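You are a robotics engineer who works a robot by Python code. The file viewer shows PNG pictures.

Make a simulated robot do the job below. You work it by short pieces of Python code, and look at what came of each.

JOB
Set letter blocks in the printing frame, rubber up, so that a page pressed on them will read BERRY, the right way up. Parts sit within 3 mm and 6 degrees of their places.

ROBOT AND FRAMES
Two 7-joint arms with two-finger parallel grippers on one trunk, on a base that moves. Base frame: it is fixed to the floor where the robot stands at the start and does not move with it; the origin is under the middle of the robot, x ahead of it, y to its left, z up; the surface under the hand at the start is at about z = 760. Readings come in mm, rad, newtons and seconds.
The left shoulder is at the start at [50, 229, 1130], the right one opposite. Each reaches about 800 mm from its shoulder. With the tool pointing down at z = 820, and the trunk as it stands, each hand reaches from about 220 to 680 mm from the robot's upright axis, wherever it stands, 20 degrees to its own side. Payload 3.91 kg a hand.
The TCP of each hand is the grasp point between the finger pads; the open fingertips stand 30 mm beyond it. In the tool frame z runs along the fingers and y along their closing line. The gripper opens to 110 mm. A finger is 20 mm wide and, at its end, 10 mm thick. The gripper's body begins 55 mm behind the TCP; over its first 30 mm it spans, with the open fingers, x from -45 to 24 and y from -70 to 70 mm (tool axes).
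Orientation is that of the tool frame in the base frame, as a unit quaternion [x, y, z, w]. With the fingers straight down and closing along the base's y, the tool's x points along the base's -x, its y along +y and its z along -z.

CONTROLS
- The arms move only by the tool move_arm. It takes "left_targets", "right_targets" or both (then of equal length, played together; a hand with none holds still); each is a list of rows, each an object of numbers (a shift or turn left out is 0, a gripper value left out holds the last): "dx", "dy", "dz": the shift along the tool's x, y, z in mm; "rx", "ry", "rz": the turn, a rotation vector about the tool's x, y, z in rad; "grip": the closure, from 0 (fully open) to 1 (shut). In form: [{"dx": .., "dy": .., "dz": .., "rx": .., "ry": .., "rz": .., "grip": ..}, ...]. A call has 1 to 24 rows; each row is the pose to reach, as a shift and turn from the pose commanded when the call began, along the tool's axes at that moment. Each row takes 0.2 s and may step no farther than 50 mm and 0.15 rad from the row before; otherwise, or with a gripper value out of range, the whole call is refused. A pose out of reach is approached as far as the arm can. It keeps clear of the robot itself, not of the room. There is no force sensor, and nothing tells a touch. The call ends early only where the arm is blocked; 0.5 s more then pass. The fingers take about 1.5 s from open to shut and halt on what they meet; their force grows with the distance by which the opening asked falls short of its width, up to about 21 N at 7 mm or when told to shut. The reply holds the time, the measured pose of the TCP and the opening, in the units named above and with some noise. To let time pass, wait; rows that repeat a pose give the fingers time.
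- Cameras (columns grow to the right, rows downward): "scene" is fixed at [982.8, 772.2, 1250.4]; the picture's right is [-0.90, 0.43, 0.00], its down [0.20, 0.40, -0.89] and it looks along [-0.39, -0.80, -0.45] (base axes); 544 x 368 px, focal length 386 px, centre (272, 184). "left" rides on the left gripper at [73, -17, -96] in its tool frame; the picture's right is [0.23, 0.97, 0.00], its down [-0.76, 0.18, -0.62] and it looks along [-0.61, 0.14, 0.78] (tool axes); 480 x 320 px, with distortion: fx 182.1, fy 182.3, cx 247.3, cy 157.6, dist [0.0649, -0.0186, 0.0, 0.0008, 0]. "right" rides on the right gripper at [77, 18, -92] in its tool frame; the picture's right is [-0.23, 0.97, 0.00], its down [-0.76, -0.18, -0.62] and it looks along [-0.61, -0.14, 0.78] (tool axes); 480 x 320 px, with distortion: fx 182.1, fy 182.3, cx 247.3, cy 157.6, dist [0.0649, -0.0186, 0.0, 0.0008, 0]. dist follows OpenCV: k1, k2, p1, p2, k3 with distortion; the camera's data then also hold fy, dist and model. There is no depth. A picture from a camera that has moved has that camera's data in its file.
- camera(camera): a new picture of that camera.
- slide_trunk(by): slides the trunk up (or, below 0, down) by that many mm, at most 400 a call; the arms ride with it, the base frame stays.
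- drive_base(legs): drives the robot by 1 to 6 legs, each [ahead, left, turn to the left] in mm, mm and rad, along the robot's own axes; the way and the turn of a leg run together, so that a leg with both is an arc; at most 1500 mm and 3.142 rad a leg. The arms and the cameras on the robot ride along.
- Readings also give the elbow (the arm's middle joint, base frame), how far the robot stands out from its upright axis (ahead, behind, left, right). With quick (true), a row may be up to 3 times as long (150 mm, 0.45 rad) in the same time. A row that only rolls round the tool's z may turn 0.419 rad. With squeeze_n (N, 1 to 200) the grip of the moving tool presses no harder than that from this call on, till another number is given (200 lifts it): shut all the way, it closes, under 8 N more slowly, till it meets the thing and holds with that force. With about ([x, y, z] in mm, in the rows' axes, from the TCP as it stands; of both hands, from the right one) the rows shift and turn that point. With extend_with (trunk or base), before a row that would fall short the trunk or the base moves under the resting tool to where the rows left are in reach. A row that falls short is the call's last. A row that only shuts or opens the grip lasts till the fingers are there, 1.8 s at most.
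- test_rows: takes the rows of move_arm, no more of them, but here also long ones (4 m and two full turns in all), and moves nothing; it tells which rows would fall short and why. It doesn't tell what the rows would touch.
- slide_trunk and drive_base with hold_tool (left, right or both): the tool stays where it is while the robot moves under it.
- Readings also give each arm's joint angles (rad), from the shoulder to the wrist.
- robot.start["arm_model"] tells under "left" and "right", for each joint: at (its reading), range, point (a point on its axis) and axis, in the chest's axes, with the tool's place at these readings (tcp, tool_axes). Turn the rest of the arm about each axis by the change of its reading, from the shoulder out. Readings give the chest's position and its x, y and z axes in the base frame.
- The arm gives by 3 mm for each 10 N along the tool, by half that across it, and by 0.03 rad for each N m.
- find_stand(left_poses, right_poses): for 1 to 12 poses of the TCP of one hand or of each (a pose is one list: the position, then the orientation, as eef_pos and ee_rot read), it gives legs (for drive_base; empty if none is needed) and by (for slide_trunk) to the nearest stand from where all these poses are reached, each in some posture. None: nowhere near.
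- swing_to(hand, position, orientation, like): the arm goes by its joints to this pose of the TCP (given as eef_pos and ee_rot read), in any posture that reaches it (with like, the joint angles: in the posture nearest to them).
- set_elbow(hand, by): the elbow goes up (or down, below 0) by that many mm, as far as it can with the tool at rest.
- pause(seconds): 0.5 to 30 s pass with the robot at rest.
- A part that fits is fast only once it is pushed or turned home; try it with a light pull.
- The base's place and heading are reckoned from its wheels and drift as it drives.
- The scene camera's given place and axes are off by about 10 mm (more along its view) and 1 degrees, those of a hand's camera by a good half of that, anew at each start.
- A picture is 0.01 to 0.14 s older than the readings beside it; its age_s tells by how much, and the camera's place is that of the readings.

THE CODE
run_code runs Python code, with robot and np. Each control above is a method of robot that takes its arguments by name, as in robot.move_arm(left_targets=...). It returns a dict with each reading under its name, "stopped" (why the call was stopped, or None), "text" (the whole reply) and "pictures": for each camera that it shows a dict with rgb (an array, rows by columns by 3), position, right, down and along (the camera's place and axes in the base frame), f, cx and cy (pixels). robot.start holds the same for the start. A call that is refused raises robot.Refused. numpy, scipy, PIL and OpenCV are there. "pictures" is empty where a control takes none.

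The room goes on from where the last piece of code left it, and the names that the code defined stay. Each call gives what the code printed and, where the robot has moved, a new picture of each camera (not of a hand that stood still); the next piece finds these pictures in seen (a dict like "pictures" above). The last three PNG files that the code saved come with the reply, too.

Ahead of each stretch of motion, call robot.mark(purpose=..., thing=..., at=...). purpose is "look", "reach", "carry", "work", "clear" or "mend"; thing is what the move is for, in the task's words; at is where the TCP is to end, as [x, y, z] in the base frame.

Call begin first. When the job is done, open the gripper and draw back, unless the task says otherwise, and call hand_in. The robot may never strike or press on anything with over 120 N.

Request:
begin()

```text
The code runs in /workdir/runs/start0.
time_s: 0.0
left_eef_pos: [477.2, 135.5, 1027.6]
left_ee_rot: [0.0, 1.0, -0.001, 0.0]
left_width: 110.0
left_joint angles: [1.489, 0.539, -1.178, 1.634, 1.52, -1.925, 1.073]
left_elbow: [322.0, 372.5, 1115.2]
right_eef_pos: [514.6, -251.9, 1101.8]
right_ee_rot: [0.001, 1.0, 0.001, 0.0]
right_width: 110.0
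right_joint angles: [1.77, 0.724, -1.358, 1.405, -1.473, 1.934, -2.424]
right_elbow: [289.0, -420.1, 1185.6]
trunk travel left (down, up): [-350.0, 153.0]
robot x, y, heading: [3.8, -2.9, 0.003]
stands out: [562.0, 295.0, 443.0, 487.0]
chest position: [0.6, -1.4, 1129.4]
chest axes: [[1.0, 0.0, 0.0], [0.0, 1.0, 0.0], [0.0, 0.0, 1.0]]
at 0 s; pictures: scene, right, left
```

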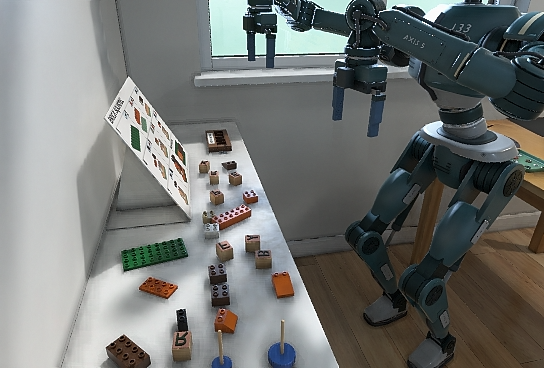

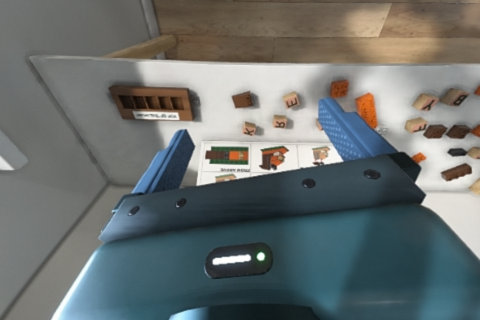

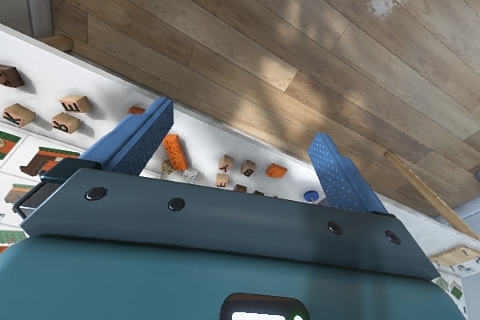

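```python
from PIL import Image
import cv2, json
S=robot.start
print(S.keys())
for k,p in S['pictures'].items():
    print(k,{a:(b if a!='rgb' else b.shape) for a,b in p.items()})
def up(p,box,s,name):
    im=Image.fromarray(p['rgb'] if isinstance(p,dict) else p).crop(box)
    im=im.resize((im.width*s,im.height*s),Image.BICUBIC); im.save(name)
up(S['pictures']['scene'],(80,100,330,368),4,'a.png')
up(S['pictures']['right'],(90,60,480,200),4,'b.png')
up(S['pictures']['left'],(0,60,340,220),4,'c.png')
print(S['arm_model'])
print([m for m in dir(robot) if not m.startswith('_')])
```

```text
dict_keys(['stopped', 'text', 'time_s', 'left_eef_pos', 'left_ee_rot', 'left_width', 'left_joint angles', 'left_elbow', 'right_eef_pos', 'right_ee_rot', 'right_width', 'right_joint angles', 'right_elbow', 'trunk travel left (down, up)', 'robot x, y, heading', 'stands out', 'chest position', 'chest axes', 'pictures', 'arm_model'])
scene {'position': array([ 982.8,  772.2, 1250.4]), 'right': array([-0.9004,  0.435 ,  0.    ]), 'down': array([ 0.1955,  0.4048, -0.8933]), 'along': array([-0.3886, -0.8043, -0.4495]), 'f': 385.7, 'cx': 272.0, 'cy': 184.0, 'age_s': 0.108, 'rgb': (368, 544, 3)}
right {'position': array([ 437.4, -232.6, 1193.4]), 'right': array([ 2.285e-01,  9.735e-01, -5.000e-04]), 'down': array([ 0.7618, -0.1784,  0.6228]), 'along': array([ 0.6062, -0.1426, -0.7824]), 'f': 182.1, 'cx': 247.3, 'cy': 157.6, 'fy': 182.3, 'dist': array([ 0.0649, -0.0186,  0.    ,  0.0008,  0.    ]), 'model': 'radial', 'age_s': 0.124, 'rgb': (320, 480, 3)}
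left {'position': array([ 406. ,  118.5, 1123.6]), 'right': array([-2.294e-01,  9.734e-01,  6.000e-04]), 'down': array([0.7612, 0.179 , 0.6233]), 'along': array([ 0.6066,  0.1435, -0.782 ]), 'f': 182.1, 'cx': 247.3, 'cy': 157.6, 'fy': 182.3, 'dist': array([ 0.0649, -0.0186,  0.    ,  0.0008,  0.    ]), 'model': 'radial', 'age_s': 0.096, 'rgb': (320, 480, 3)}
{'left': {'at': [1.48911, 0.53878, -1.17757, 1.63363, 1.51948, -1.9251, 1.07338], 'range': [[-1.15192, 2.96706], [-0.40143, 2.56563], [-2.56563, 2.56563], [0.03491, 2.51327], [-2.86234, 2.86234], [-2.00713, 2.00713], [-3.00197, 3.00197]], 'point': [[50.0, 164.6, 0.0], [50.0, 229.0, 0.0], [129.6, 276.7, -6.5], [325.3, 372.2, -14.8], [386.1, 302.4, 17.5], [477.6, 134.4, 88.3], [477.6, 134.4, 33.3]], 'axis': [[0.0, -1.0, 0.0], [0.0815, 0.0, 0.9967], [-0.8555, -0.5131, 0.07], [0.1206, -0.3289, -0.9366], [-0.4489, 0.8235, -0.3469], [-0.878, -0.4786, 0.0001], [0.0001, 0.0, 1.0]], 'slides': [False, False, False, False, False, False, False], 'tcp': [477.6, 134.4, -101.7], 'tool_axes': [[-1.0, -0.0016, 0.0001], [-0.0016, 1.0, 0.0], [-0.0001, 0.0, -1.0]]}, 'right': {'at': [1.77064, 0.72361, -1.35804, 1.40499, -1.47306, 1.93365, -2.42461], 'range': [[-1.15192, 2.96706], [-0.40143, 2.56563], [-2.56563, 2.56563], [0.03491, 2.51327], [-2.86234, 2.86234], [-2.00713, 2.00713], [-3.00197, 3.00197]], 'point': [[50.0, -164.6, 0.0], [50.0, -229.0, 0.0], [118.3, -290.6, 13.8], [289.5, -419.6, 52.8], [369.8, -376.2, 88.8], [513.7, -251.1, 161.2], [513.7, -251.1, 106.2]], 'axis': [[0.0, -1.0, 0.0], [0.1985, 0.0, -0.9801], [0.7345, -0.6621, 0.1487], [-0.331, -0.1582, 0.9303], [0.7055, 0.6132, 0.3553], [-0.6559, 0.7548, -0.0002], [0.0004, 0.0001, -1.0]], 'slides': [False, False, False, False, False, False, False], 'tcp': [513.8, -251.1, -28.8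], 'tool_axes': [[-1.0, 0.0015, -0.0004], [0.0015, 1.0, 0.0001], [0.0004, 0.0001, -1.0]]}}
['Refused', 'start']
at 0 s; pictures: a.png, b.png, c.png
```

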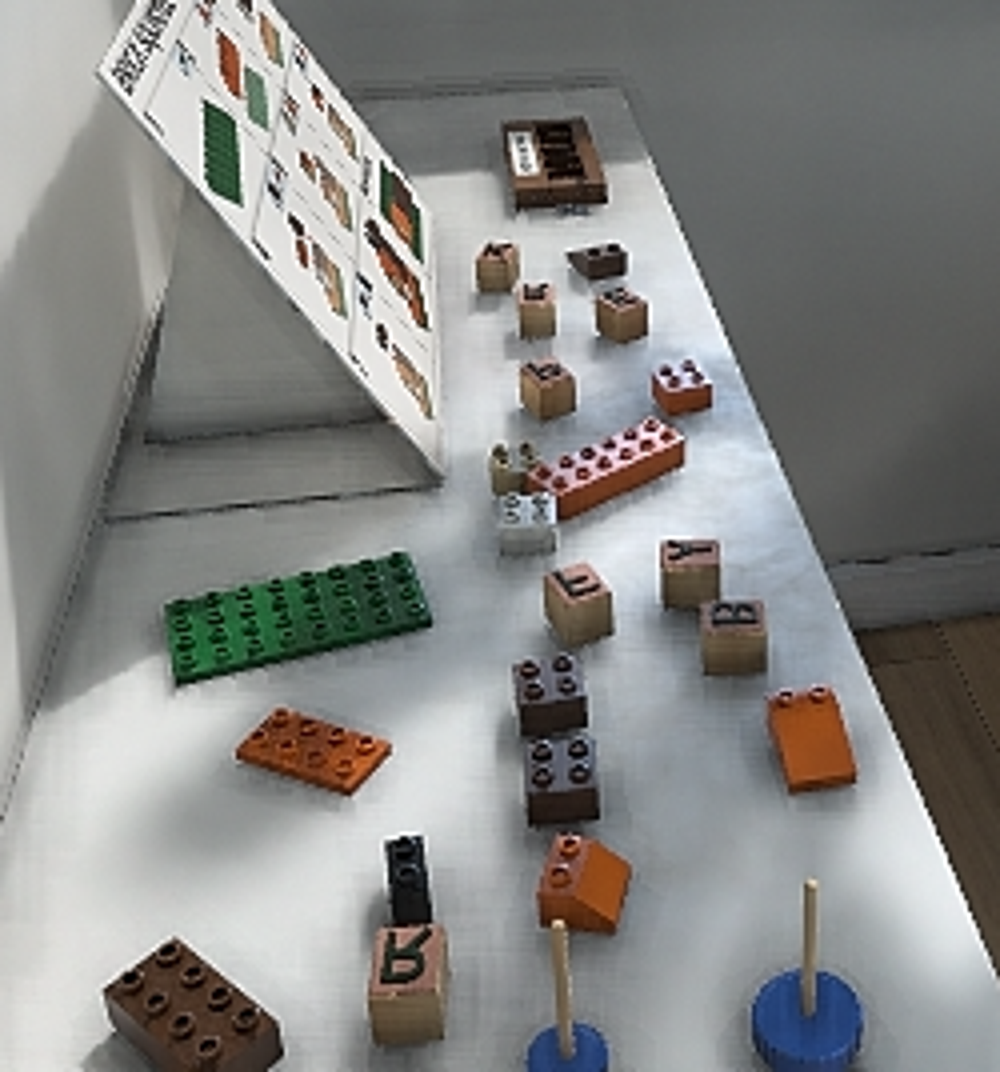

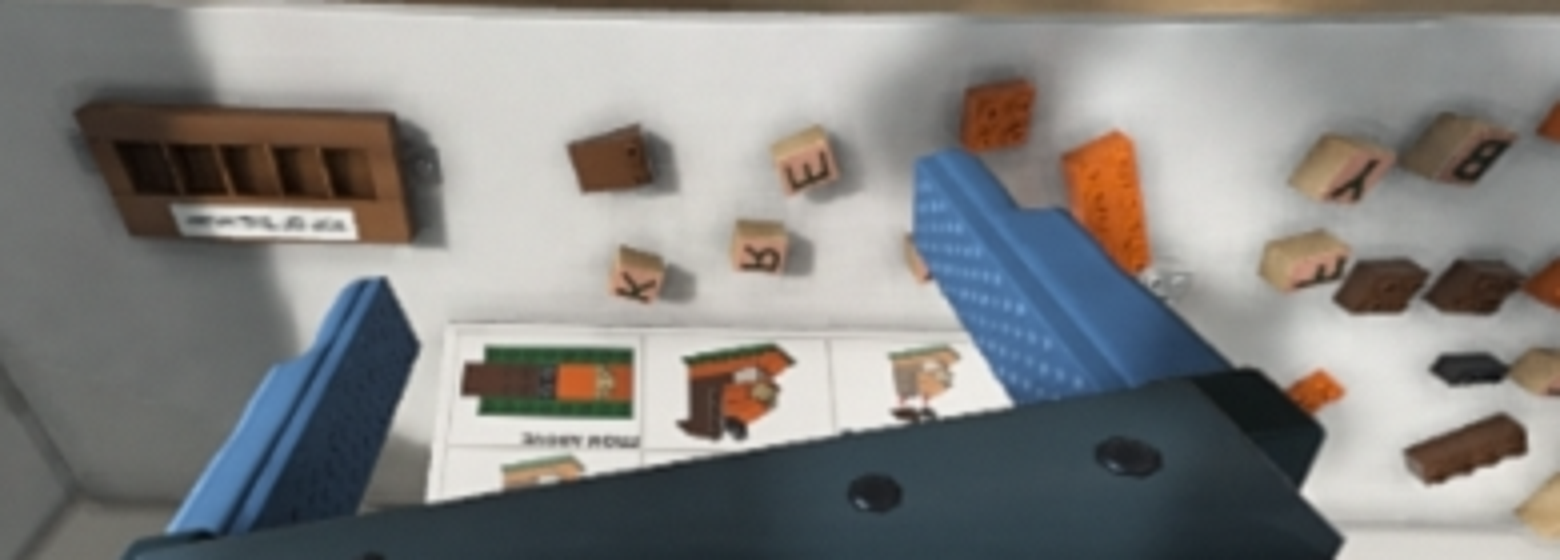

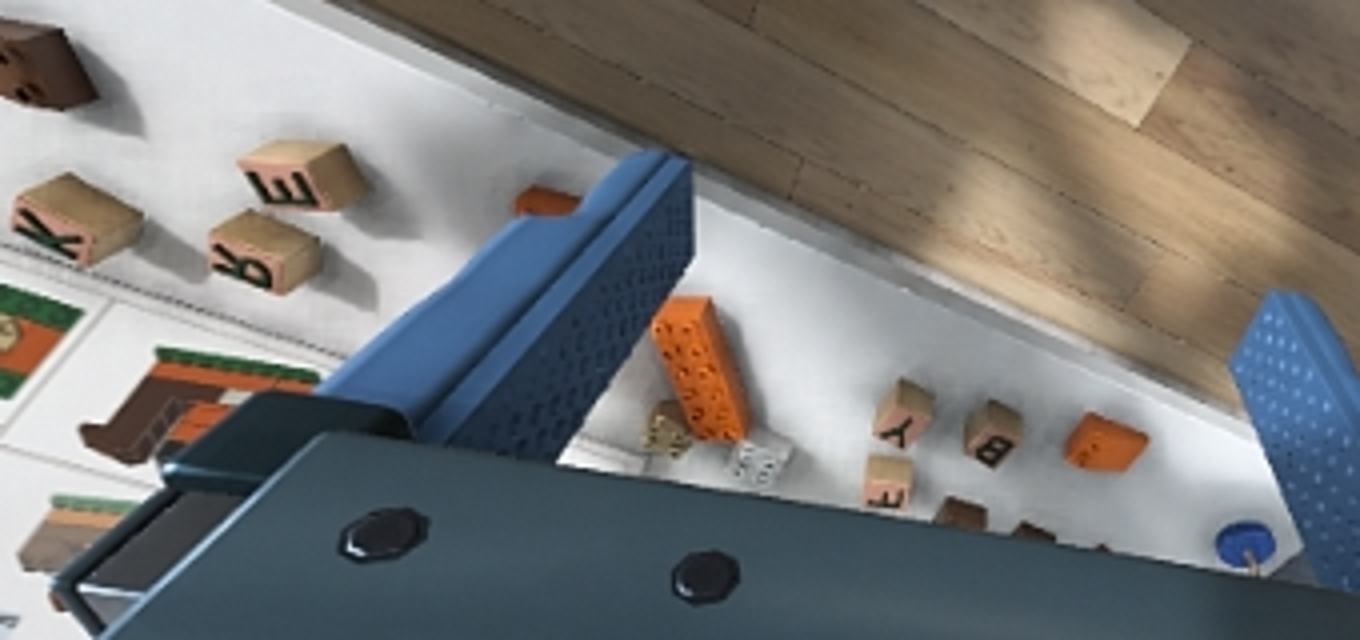

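```python
from scipy.spatial.transform import Rotation as Rot
def proj(p,P):
    P=np.asarray(P,float); d=P-p['position']
    x=d@p['right']; y=d@p['down']; z=d@p['along']
    x=x/z; y=y/z
    if 'dist' in p:
        k1,k2,p1,p2,k3=p['dist']; r2=x*x+y*y
        rad=1+k1*r2+k2*r2*r2+k3*r2**3
        x,y=x*rad+2*p1*x*y+p2*(r2+2*x*x), y*rad+p1*(r2+2*y*y)+2*p2*x*y
    return np.stack([p['cx']+p['f']*x,p['cy']+p.get('fy',p['f'])*y],-1)
def ray(p,uv):
    uv=np.asarray(uv,float)
    x=(uv[...,0]-p['cx'])/p['f']; y=(uv[...,1]-p['cy'])/p.get('fy',p['f'])
    if 'dist' in p:
        k1,k2,p1,p2,k3=p['dist']; x0,y0=x.copy(),y.copy()
        for i in range(30):
            r2=x*x+y*y; rad=1+k1*r2+k2*r2*r2+k3*r2**3
            x,y=(x0-2*p1*x*y-p2*(r2+2*x*x))/rad,(y0-p1*(r2+2*y*y)-2*p2*x*y)/rad
    d=x[...,None]*p['right']+y[...,None]*p['down']+p['along']
    return d/np.linalg.norm(d,axis=-1,keepdims=True)
def hit(p,uv,z):
    d=ray(p,uv); t=(z-p['position'][2])/d[...,2]
    return p['position']+d*t[...,None]
def tri(obs):
    A=np.zeros((3,3));b=np.zeros(3)
    for p,uv in obs:
        d=ray(p,uv);M=np.eye(3)-np.outer(d,d);A+=M;b+=M@p['position']
    X=np.linalg.solve(A,b)
    return X,[np.round(proj(p,X)-uv,1) for p,uv in obs]
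def ortho(p,xr,yr,z,s=2,name=None,grid=50):
    # up = +x, left = +y (robot's view)
    xs=np.arange(xr[1],xr[0],-1/s); ys=np.arange(yr[1],yr[0],-1/s)
    Y,X=np.meshgrid(ys,xs); P=np.stack([X,Y,np.full_like(X,z)],-1)
    uv=proj(p,P).astype(np.float32)
    im=cv2.remap(p['rgb'],uv[...,0],uv[...,1],cv2.INTER_CUBIC)
    d=P-p['position']; ca=(d@p['along'])/np.linalg.norm(d,axis=-1); im[ca<0.45]=0
    im=np.ascontiguousarray(im)
    if grid:
        ov=im.copy()
        for x in range(int(np.ceil(xr[0]/grid)*grid),int(xr[1])+1,grid):
            r=int(round((xr[1]-x)*s)); cv2.line(ov,(0,r),(im.shape[1],r),(0,255,255),1); cv2.putText(im,str(x),(2,r-2),0,0.4,(255,0,0),1);cv2.putText(ov,str(x),(2,r-2),0,0.4,(255,0,0),1)
        for y in range(int(np.ceil(yr[0]/grid)*grid),int(yr[1])+1,grid):
            c=int(round((yr[1]-y)*s)); cv2.line(ov,(c,0),(c,im.shape[0]),(0,255,255),1); cv2.putText(im,str(y),(c+2,12),0,0.4,(255,0,0),1);cv2.putText(ov,str(y),(c+2,12),0,0.4,(255,0,0),1)
        im=cv2.addWeighted(im,0.7,ov,0.3,0)
    if name: Image.fromarray(im).save(name)
    return im
P0=S['pictures']
ortho(P0['scene'],(380,800),(-550,450),790,1.6,'a.png')
ortho(P0['right'],(380,800),(-550,450),790,1.6,'b.png')
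ortho(P0['left'],(380,800),(-550,450),790,1.6,'c.png')
```

```text
at 0 s; pictures: a.png, b.png, c.png
```

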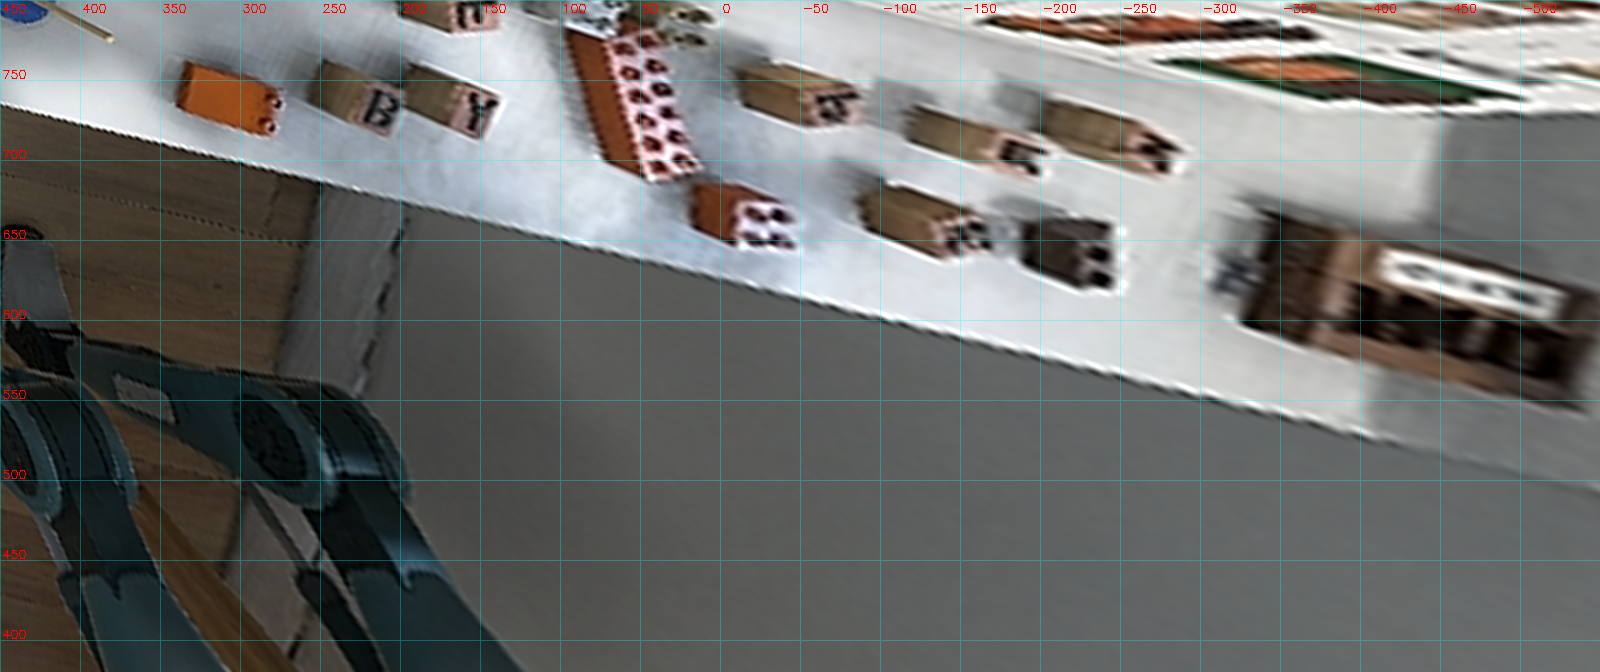

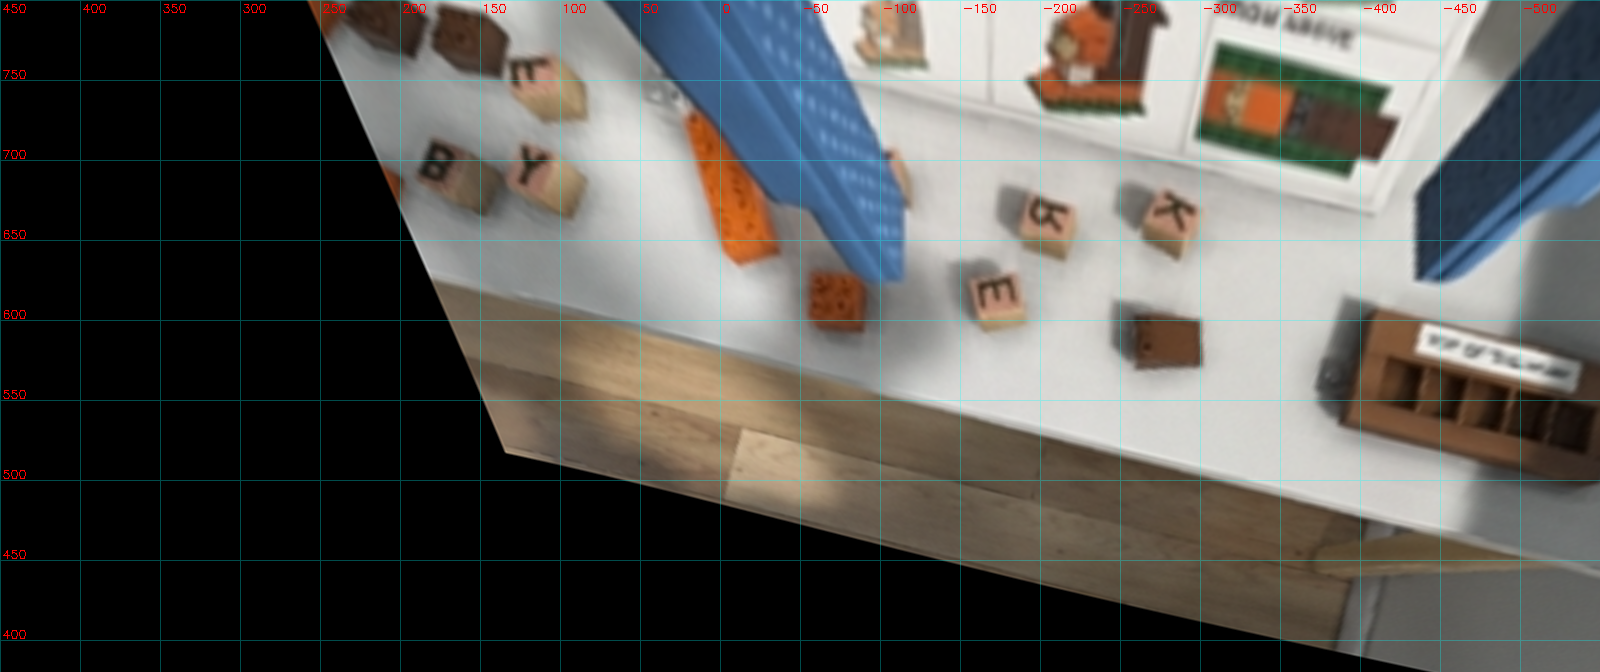

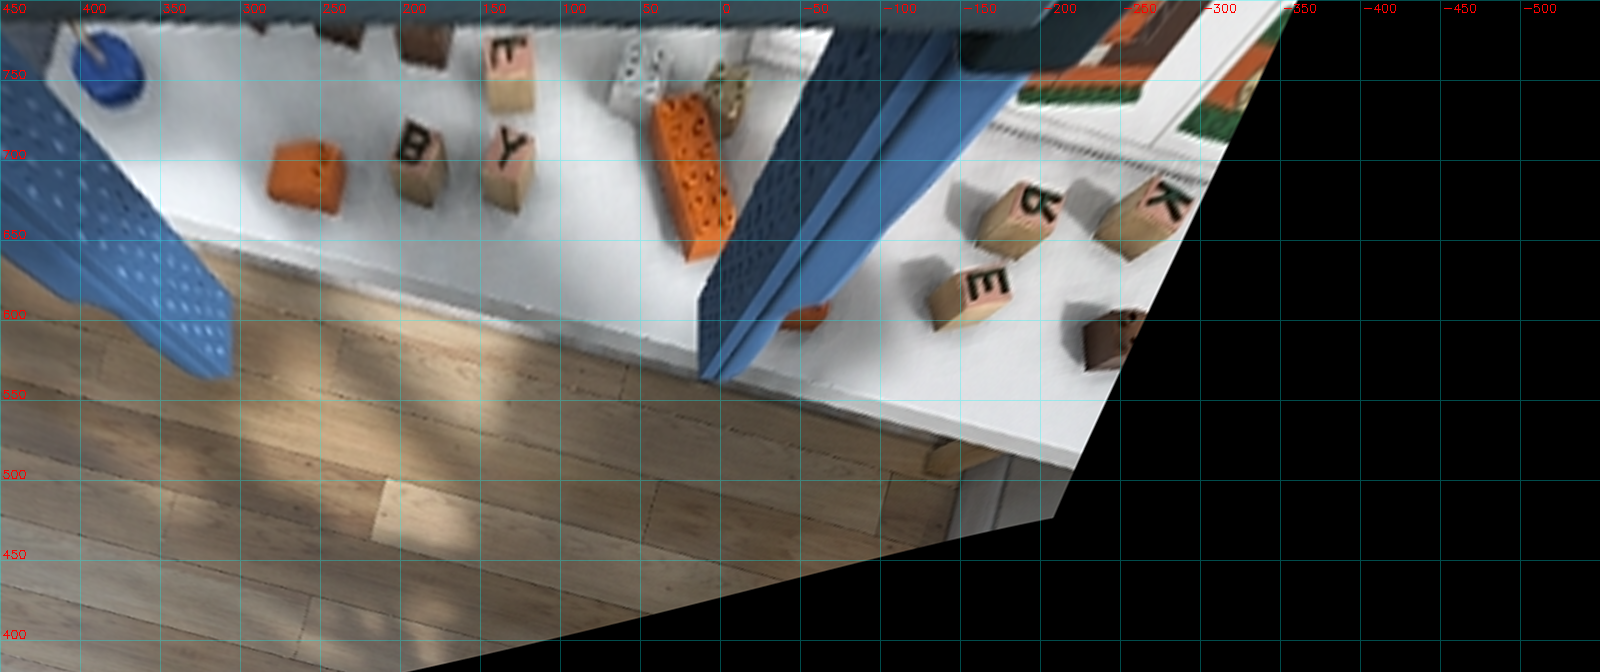

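```python
def snap(cam,n=4):
    ps=[]
    for i in range(n):
        r=robot.camera(camera=cam); ps.append(r['pictures'][cam])
    p=dict(ps[-1]); p['rgb']=np.clip(np.mean([q['rgb'].astype(float) for q in ps],0)+0.5,0,255).astype(np.uint8)
    for k in ['position','right','down','along']: p[k]=np.mean([q[k] for q in ps],0)
    p['r']={k:v for k,v in r.items() if k not in('pictures',)}
    p['spread']=np.std([q['position'] for q in ps],0)
    return p
A={c:snap(c,6) for c in ['scene','right','left']}
print(A['right']['r'], A['right']['spread'])
def up(p,box,s,name,grid=0):
    im=Image.fromarray(p['rgb'] if isinstance(p,dict) else p).crop(box)
    im=np.array(im.resize((im.width*s,im.height*s),Image.LANCZOS))
    if grid:
        for u in range(-(-box[0]//grid)*grid,box[2],grid):
            c=int((u-box[0]+0.5)*s); cv2.line(im,(c,0),(c,8),(255,0,0),1); cv2.putText(im,str(u),(c+2,18),0,0.4,(255,0,0),1)
        for v in range(-(-box[1]//grid)*grid,box[3],grid):
            c=int((v-box[1]+0.5)*s); cv2.line(im,(0,c),(8,c),(255,0,0),1); cv2.putText(im,str(v),(10,c+4),0,0.4,(255,0,0),1)
    if name: Image.fromarray(im).save(name)
    return im
up(A['scene'],(180,120,280,220),10,'a.png',10)
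up(A['scene'],(160,220,300,368),7,'b.png',10)
up(A['right'],(100,75,220,135),12,'c.png',10)
```

```text
{'stopped': None, 'text': 'taken', 'taken': ''} [5.68434189e-14 0.00000000e+00 2.27373675e-13]
at 0 s; pictures: a.png, b.png, c.png
```

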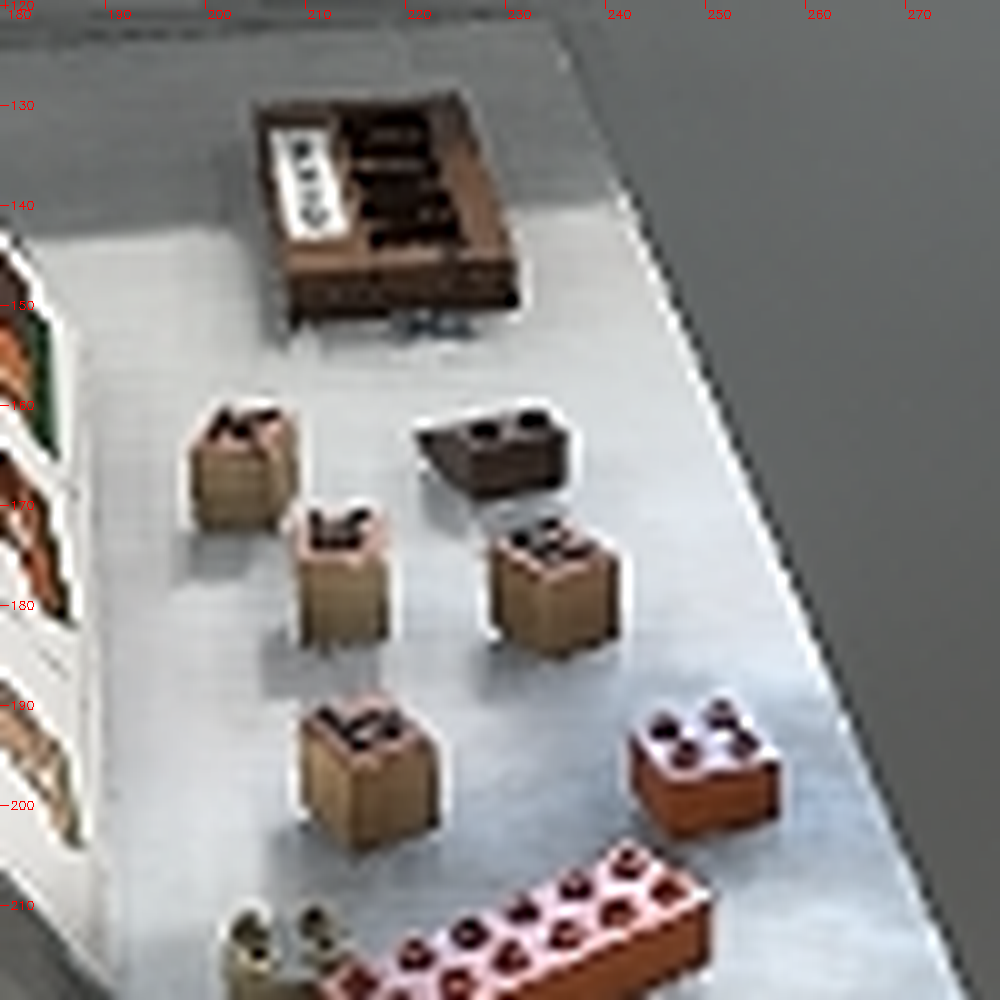

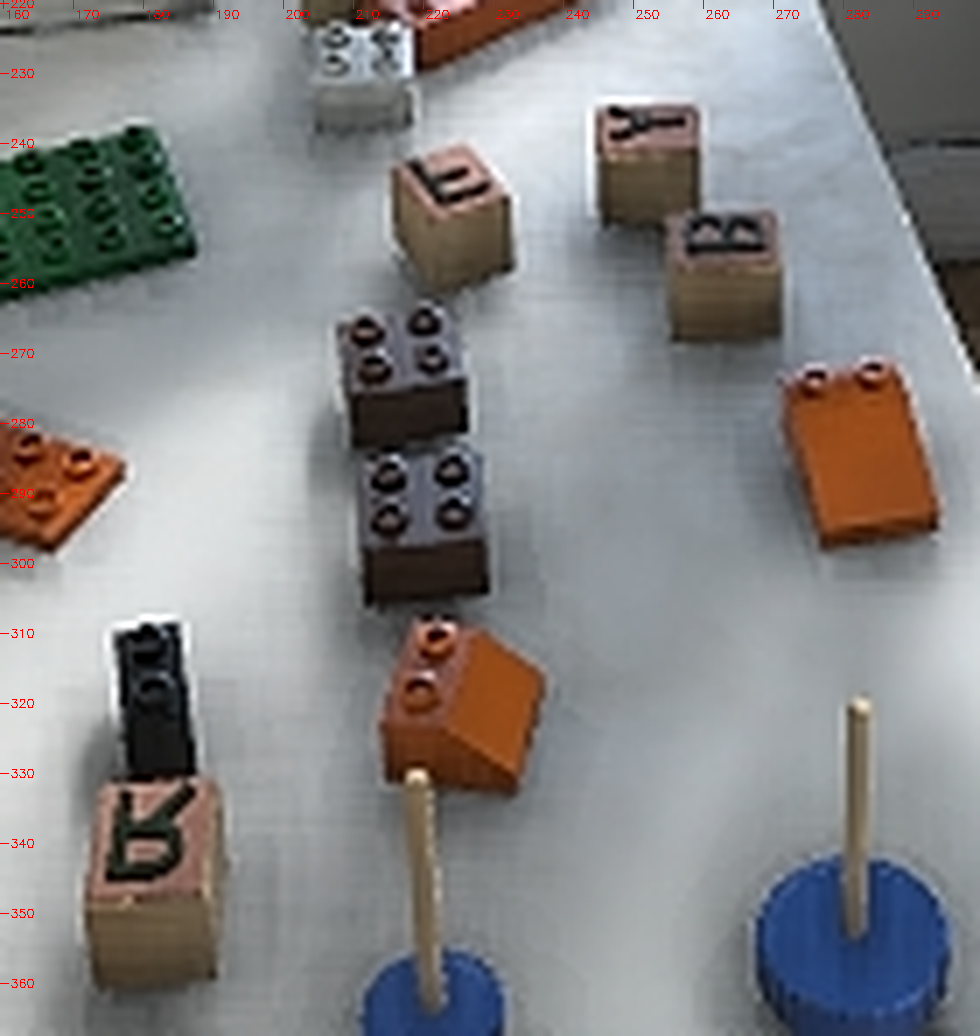

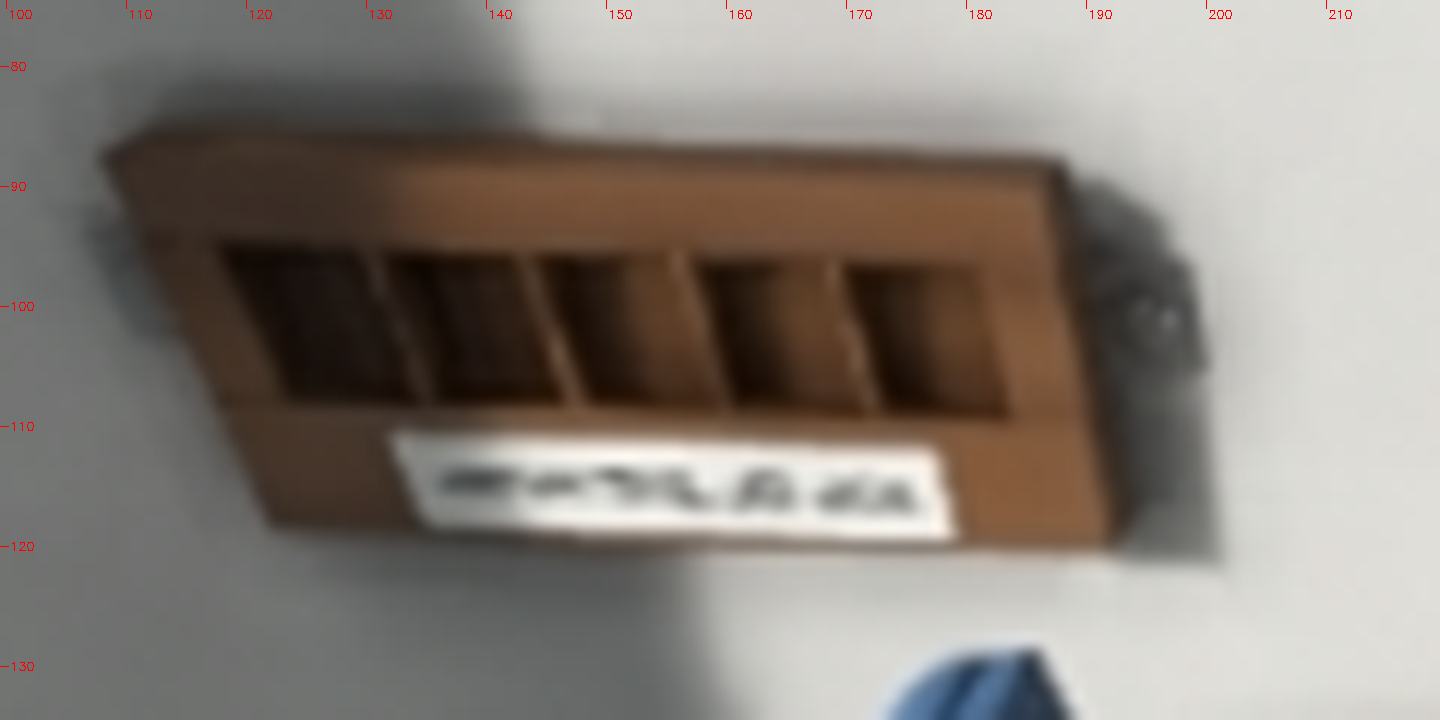

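```python
up(A['right'],(220,75,340,145),12,'a.png',10)
up(A['right'],(390,75,480,185),10,'b.png',10)
im1=up(A['left'],(0,85,100,145),10,None,10)
im2=up(A['left'],(195,145,295,205),10,None,10)
Image.fromarray(np.vstack([im1,im2])).save('c.png')
```

```text
at 0 s; pictures: a.png, b.png, c.png
```

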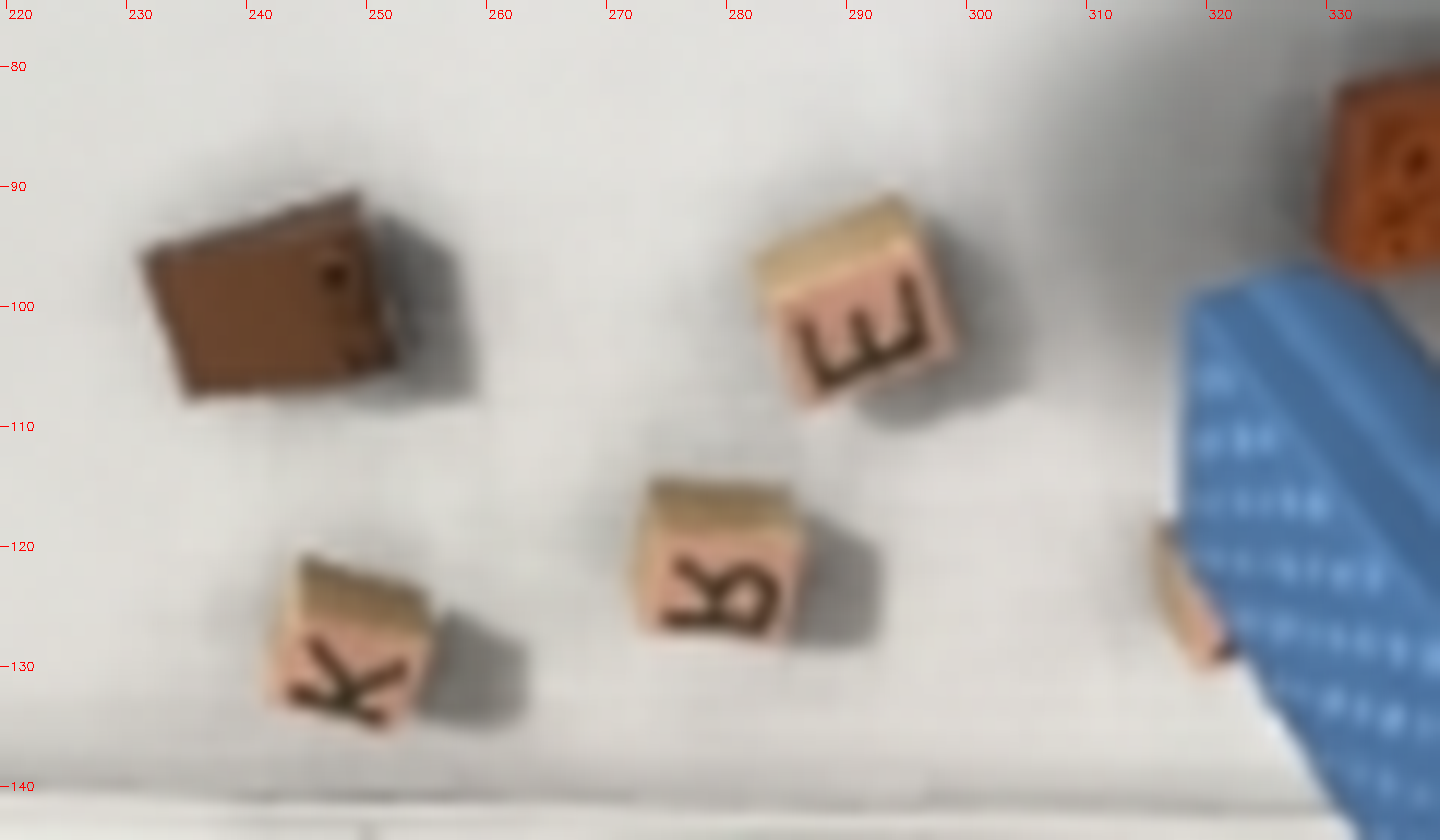

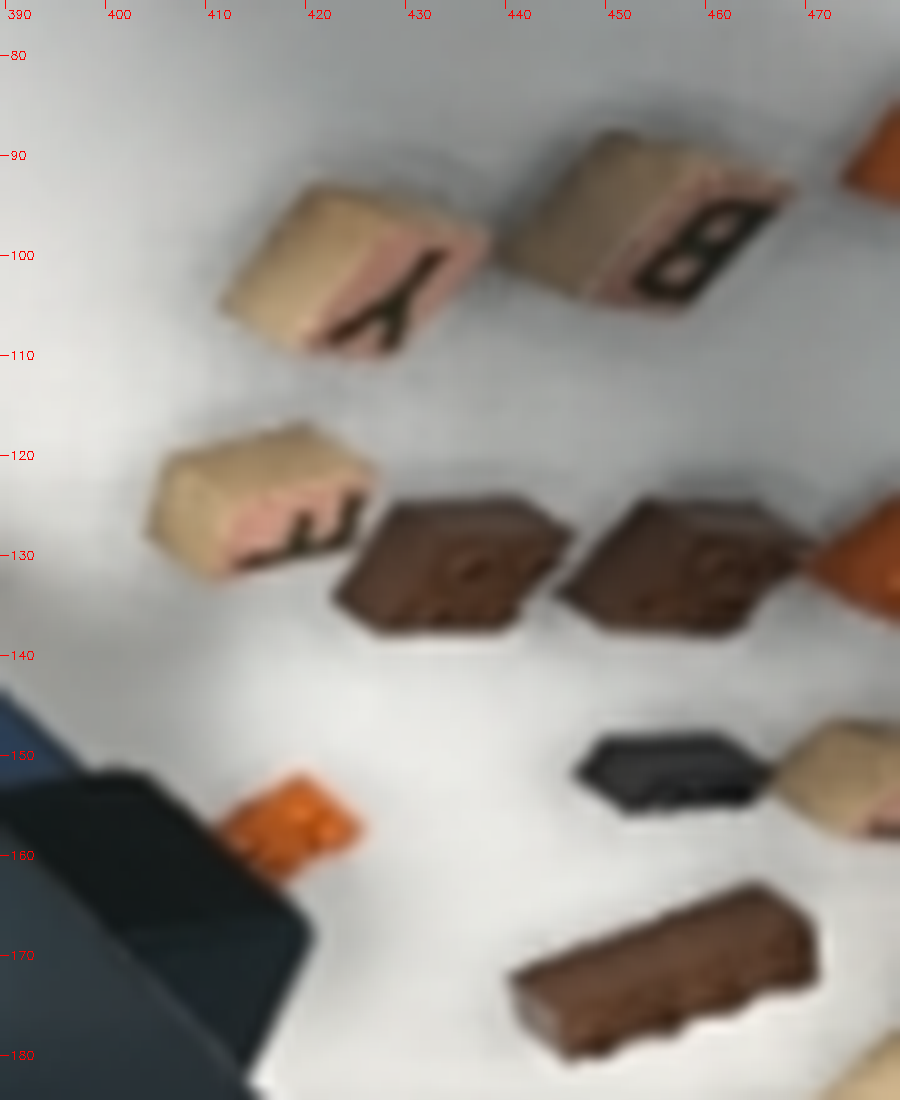

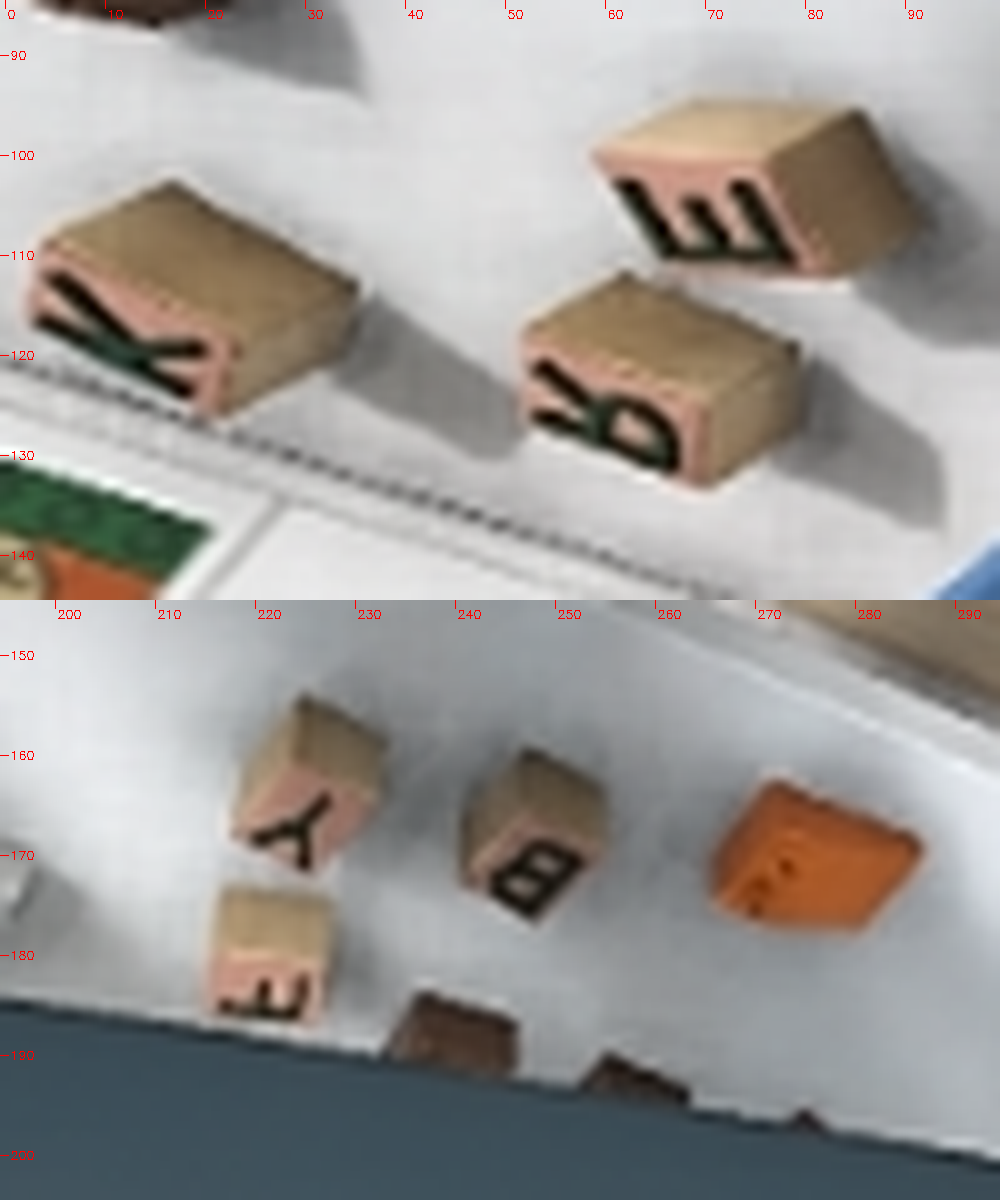

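```python
def px(box,s,c,r): return np.array([box[0]+c/s-0.5, box[1]+r/s-0.5])
obs={
'E':{'right':px((220,75),12,860,325),'left':px((0,85),10,715,217),'scene':px((180,120),10,553,543)},
'R1':{'right':px((220,75),12,720,590),'left':px((0,85),10,612,412),'scene':px((180,120),10,342,530)},
'K':{'right':px((220,75),12,350,675),'left':px((0,85),10,128,328),'scene':px((180,120),10,245,425)},
'Y':{'right':px((390,75),10,395,292),'left':px((195,145),10,302,215),'scene':px((160,220),7,648,124)},
'B':{'right':px((390,75),10,695,245),'left':px((195,145),10,532,268),'scene':px((160,220),7,724,236)},
'F':{'right':px((390,75),10,295,525),'left':px((195,145),10,267,392),'scene':px((160,220),7,452,180)},
}
for k,o in obs.items():
    X,e=tri([(A[c],o[c]) for c in ['right','left']]); X3,e3=tri([(A[c],o[c]) for c in o])
    print(k,X.round(1),e,X3.round(1),e3)
from scipy.optimize import least_squares
def adj(p,x):
    q=dict(p); R=Rot.from_rotvec(x[3:6]).as_matrix()
    q['position']=p['position']+x[:3]
    for k in ['right','down','along']: q[k]=R@p[k]
    return q
names=list(obs)
def res(x):
    cams={c:adj(A[c],x[6*i:6*i+6]) for i,c in enumerate(['scene','right','left'])}
    r=[]
    for j,k in enumerate(names):
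        P=np.array([x[19+2*j],x[20+2*j],x[18]])
        for c in obs[k]: r+=list((proj(cams[c],P)-obs[k][c])/0.4)
    for i,(sp,sr) in enumerate([(8,0.012),(4,0.007),(4,0.007)]):
        r+=list(x[6*i:6*i+3]/sp)+list(x[6*i+3:6*i+6]/sr)
    return np.array(r)
x0=np.r_[np.zeros(18),790,np.concatenate([hit(A['right'],obs[k]['right'],790)[:2] for k in names])]
so=least_squares(res,x0,x_scale='jac'); print(so.cost,so.x[:18].reshape(3,6).round(3),so.x[18],dict(zip(names,so.x[19:].reshape(-1,2).round(1))))
A2={c:adj(A[c],so.x[6*i:6*i+6]) for i,c in enumerate(['scene','right','left'])}
zt=so.x[18]
ortho(A2['scene'],(480,1000),(-600,500),zt,1.5,'a.png')
ortho(A2['scene'],(640,900),(80,450),zt,4,'b.png')
```

```text
E [ 622.2 -171.   782.6] [array([0.5, 1.4]), array([-0.4, -1.9])] [ 631.9 -176.3  774.6] [array([-2.1,  4.5]), array([1.4, 0.6]), array([3.7, 0.7])]
R1 [ 671.9 -203.6  783.4] [array([0.5, 1.3]), array([-0.3, -1.7])] [ 684.1 -210.1  774.1] [array([-2. ,  4.2]), array([1.9, 0.6]), array([3.8, 1. ])]
K [ 672.2 -283.2  785.2] [array([0.4, 1. ]), array([-0.3, -1.5])] [ 686.5 -293.3  774.1] [array([-2.1,  4.2]), array([2.9, 1.3]), array([4. , 1.3])]
Y [705.7 131.5 779.5] [array([1. , 1.9]), array([-0.1, -2. ])] [714.3 132.9 772.6] [array([-2.,  4.]), array([ 0.2, -1.1]), array([3.1, 0.3])]
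B [709.7 191.  779.3] [array([1.3, 2.1]), array([-0.1, -2.1])] [717.6 193.6 772.6] [array([-1.6,  3.9]), array([ 0.2, -1.5]), array([2.7, 0.1])]
F [768.4 131.6 779.5] [array([1.5, 2.2]), array([-0.1, -2.4])] [778.8 133.7 772. ] [array([-1.2,  4.1]), array([ 0.4, -1.6]), array([3. , 0.4])]
5.4291523684286185 [[-1.000e+00 -5.127e+00  5.900e-02  9.000e-03 -0.000e+00 -1.500e-02]
 [ 4.680e-01 -1.781e+00  4.110e+00  2.000e-03 -6.000e-03 -0.000e+00]
 [-2.180e-01  3.063e+00 -4.124e+00  2.000e-03  5.000e-03  7.000e-03]] 772.1647160098927 {'E': array([ 629.1, -170.4]), 'R1': array([ 680.7, -204.1]), 'K': array([ 682.5, -287.1]), 'Y': array([712.2, 138.7]), 'B': array([715.7, 199.2]), 'F': array([776.2, 138.8])}
at 0 s; pictures: a.png, b.png
```

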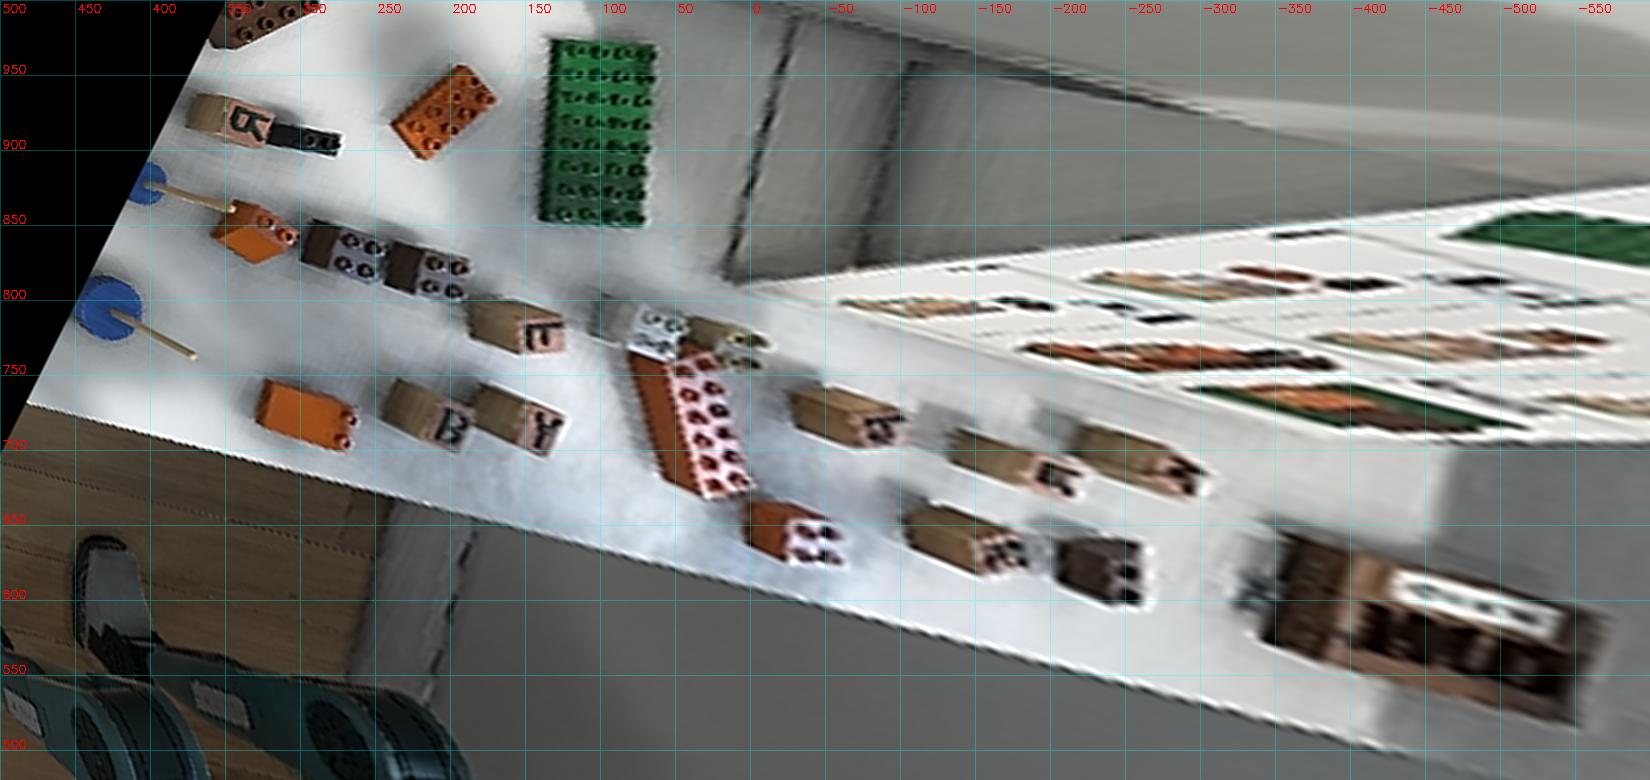

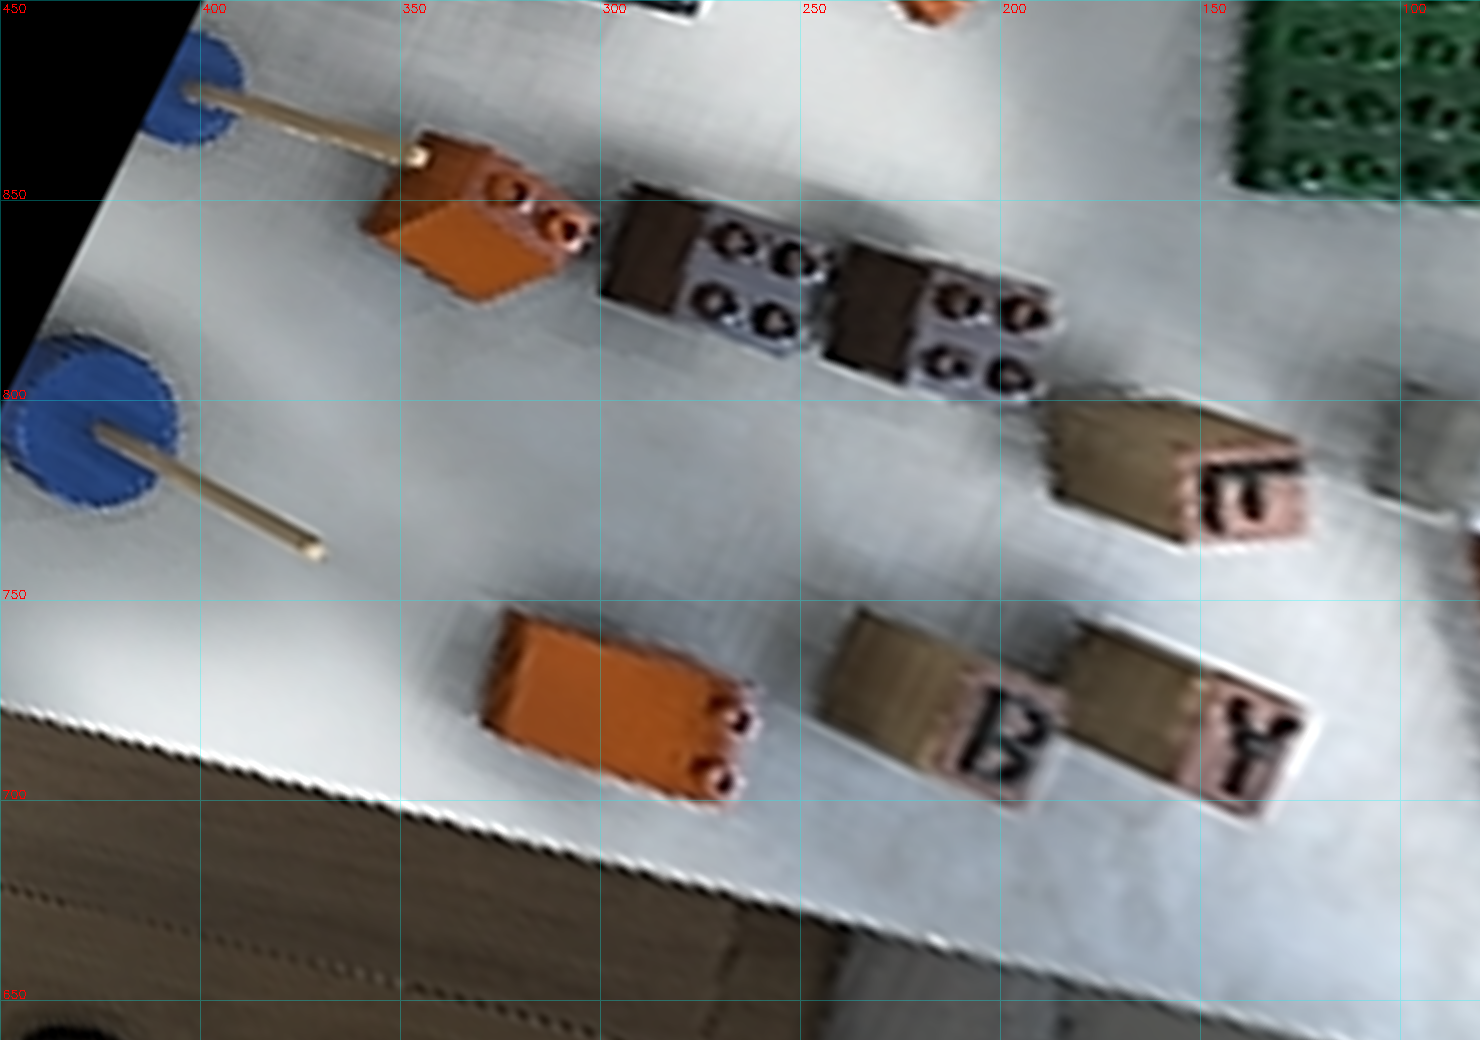

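```python
def T(pos,q):
    M=np.eye(4); M[:3,:3]=Rot.from_quat(q).as_matrix(); M[:3,3]=pos; return M
TR=T(S['right_eef_pos'],S['right_ee_rot'])
def camtool(p,M):
    q=dict(p); R=M[:3,:3]
    q['position']=R.T@(p['position']-M[:3,3])
    for k in ['right','down','along']: q[k]=R.T@p[k]
    return q
ct=camtool(A['right'],TR); print({k:ct[k].round(4) for k in ['position','right','down','along']})
def over(im,box,s,uvs,col=(255,0,0),closed=True,line=True):
    pts=((np.asarray(uvs)-np.array(box[:2])+0.5)*s-0.5)
    if line: cv2.polylines(im,[np.round(pts*16).astype(np.int32)],closed,col,1,cv2.LINE_AA,4)
    else:
        for q in pts: cv2.circle(im,tuple(np.round(q).astype(int)),3,col,1)
    return im
for nm,box,sg in [('a.png',(120,115,220,205),-1),('b.png',(305,85,405,175),1)]:
    im=up(A['right'],box,10,None,10)
    over(im,box,10,proj(ct,[[10,55*sg,-10],[10,55*sg,30],[-10,55*sg,30],[-10,55*sg,-10]]))
    over(im,box,10,proj(ct,[[10,55*sg,30],[10,65*sg,30],[10,65*sg,-10]]),closed=False)
    Image.fromarray(im).save(nm)
ortho(A2['scene'],(660,760),(-220,-20),zt,6,'c.png')
```

```text
{'position': array([ 77.2386,  19.3287, -91.5614]), 'right': array([-0.2266,  0.974 ,  0.0024]), 'down': array([-0.7622, -0.1756, -0.6232]), 'along': array([-0.6065, -0.143 ,  0.7821])}
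at 0 s; pictures: a.png, b.png, c.png
```

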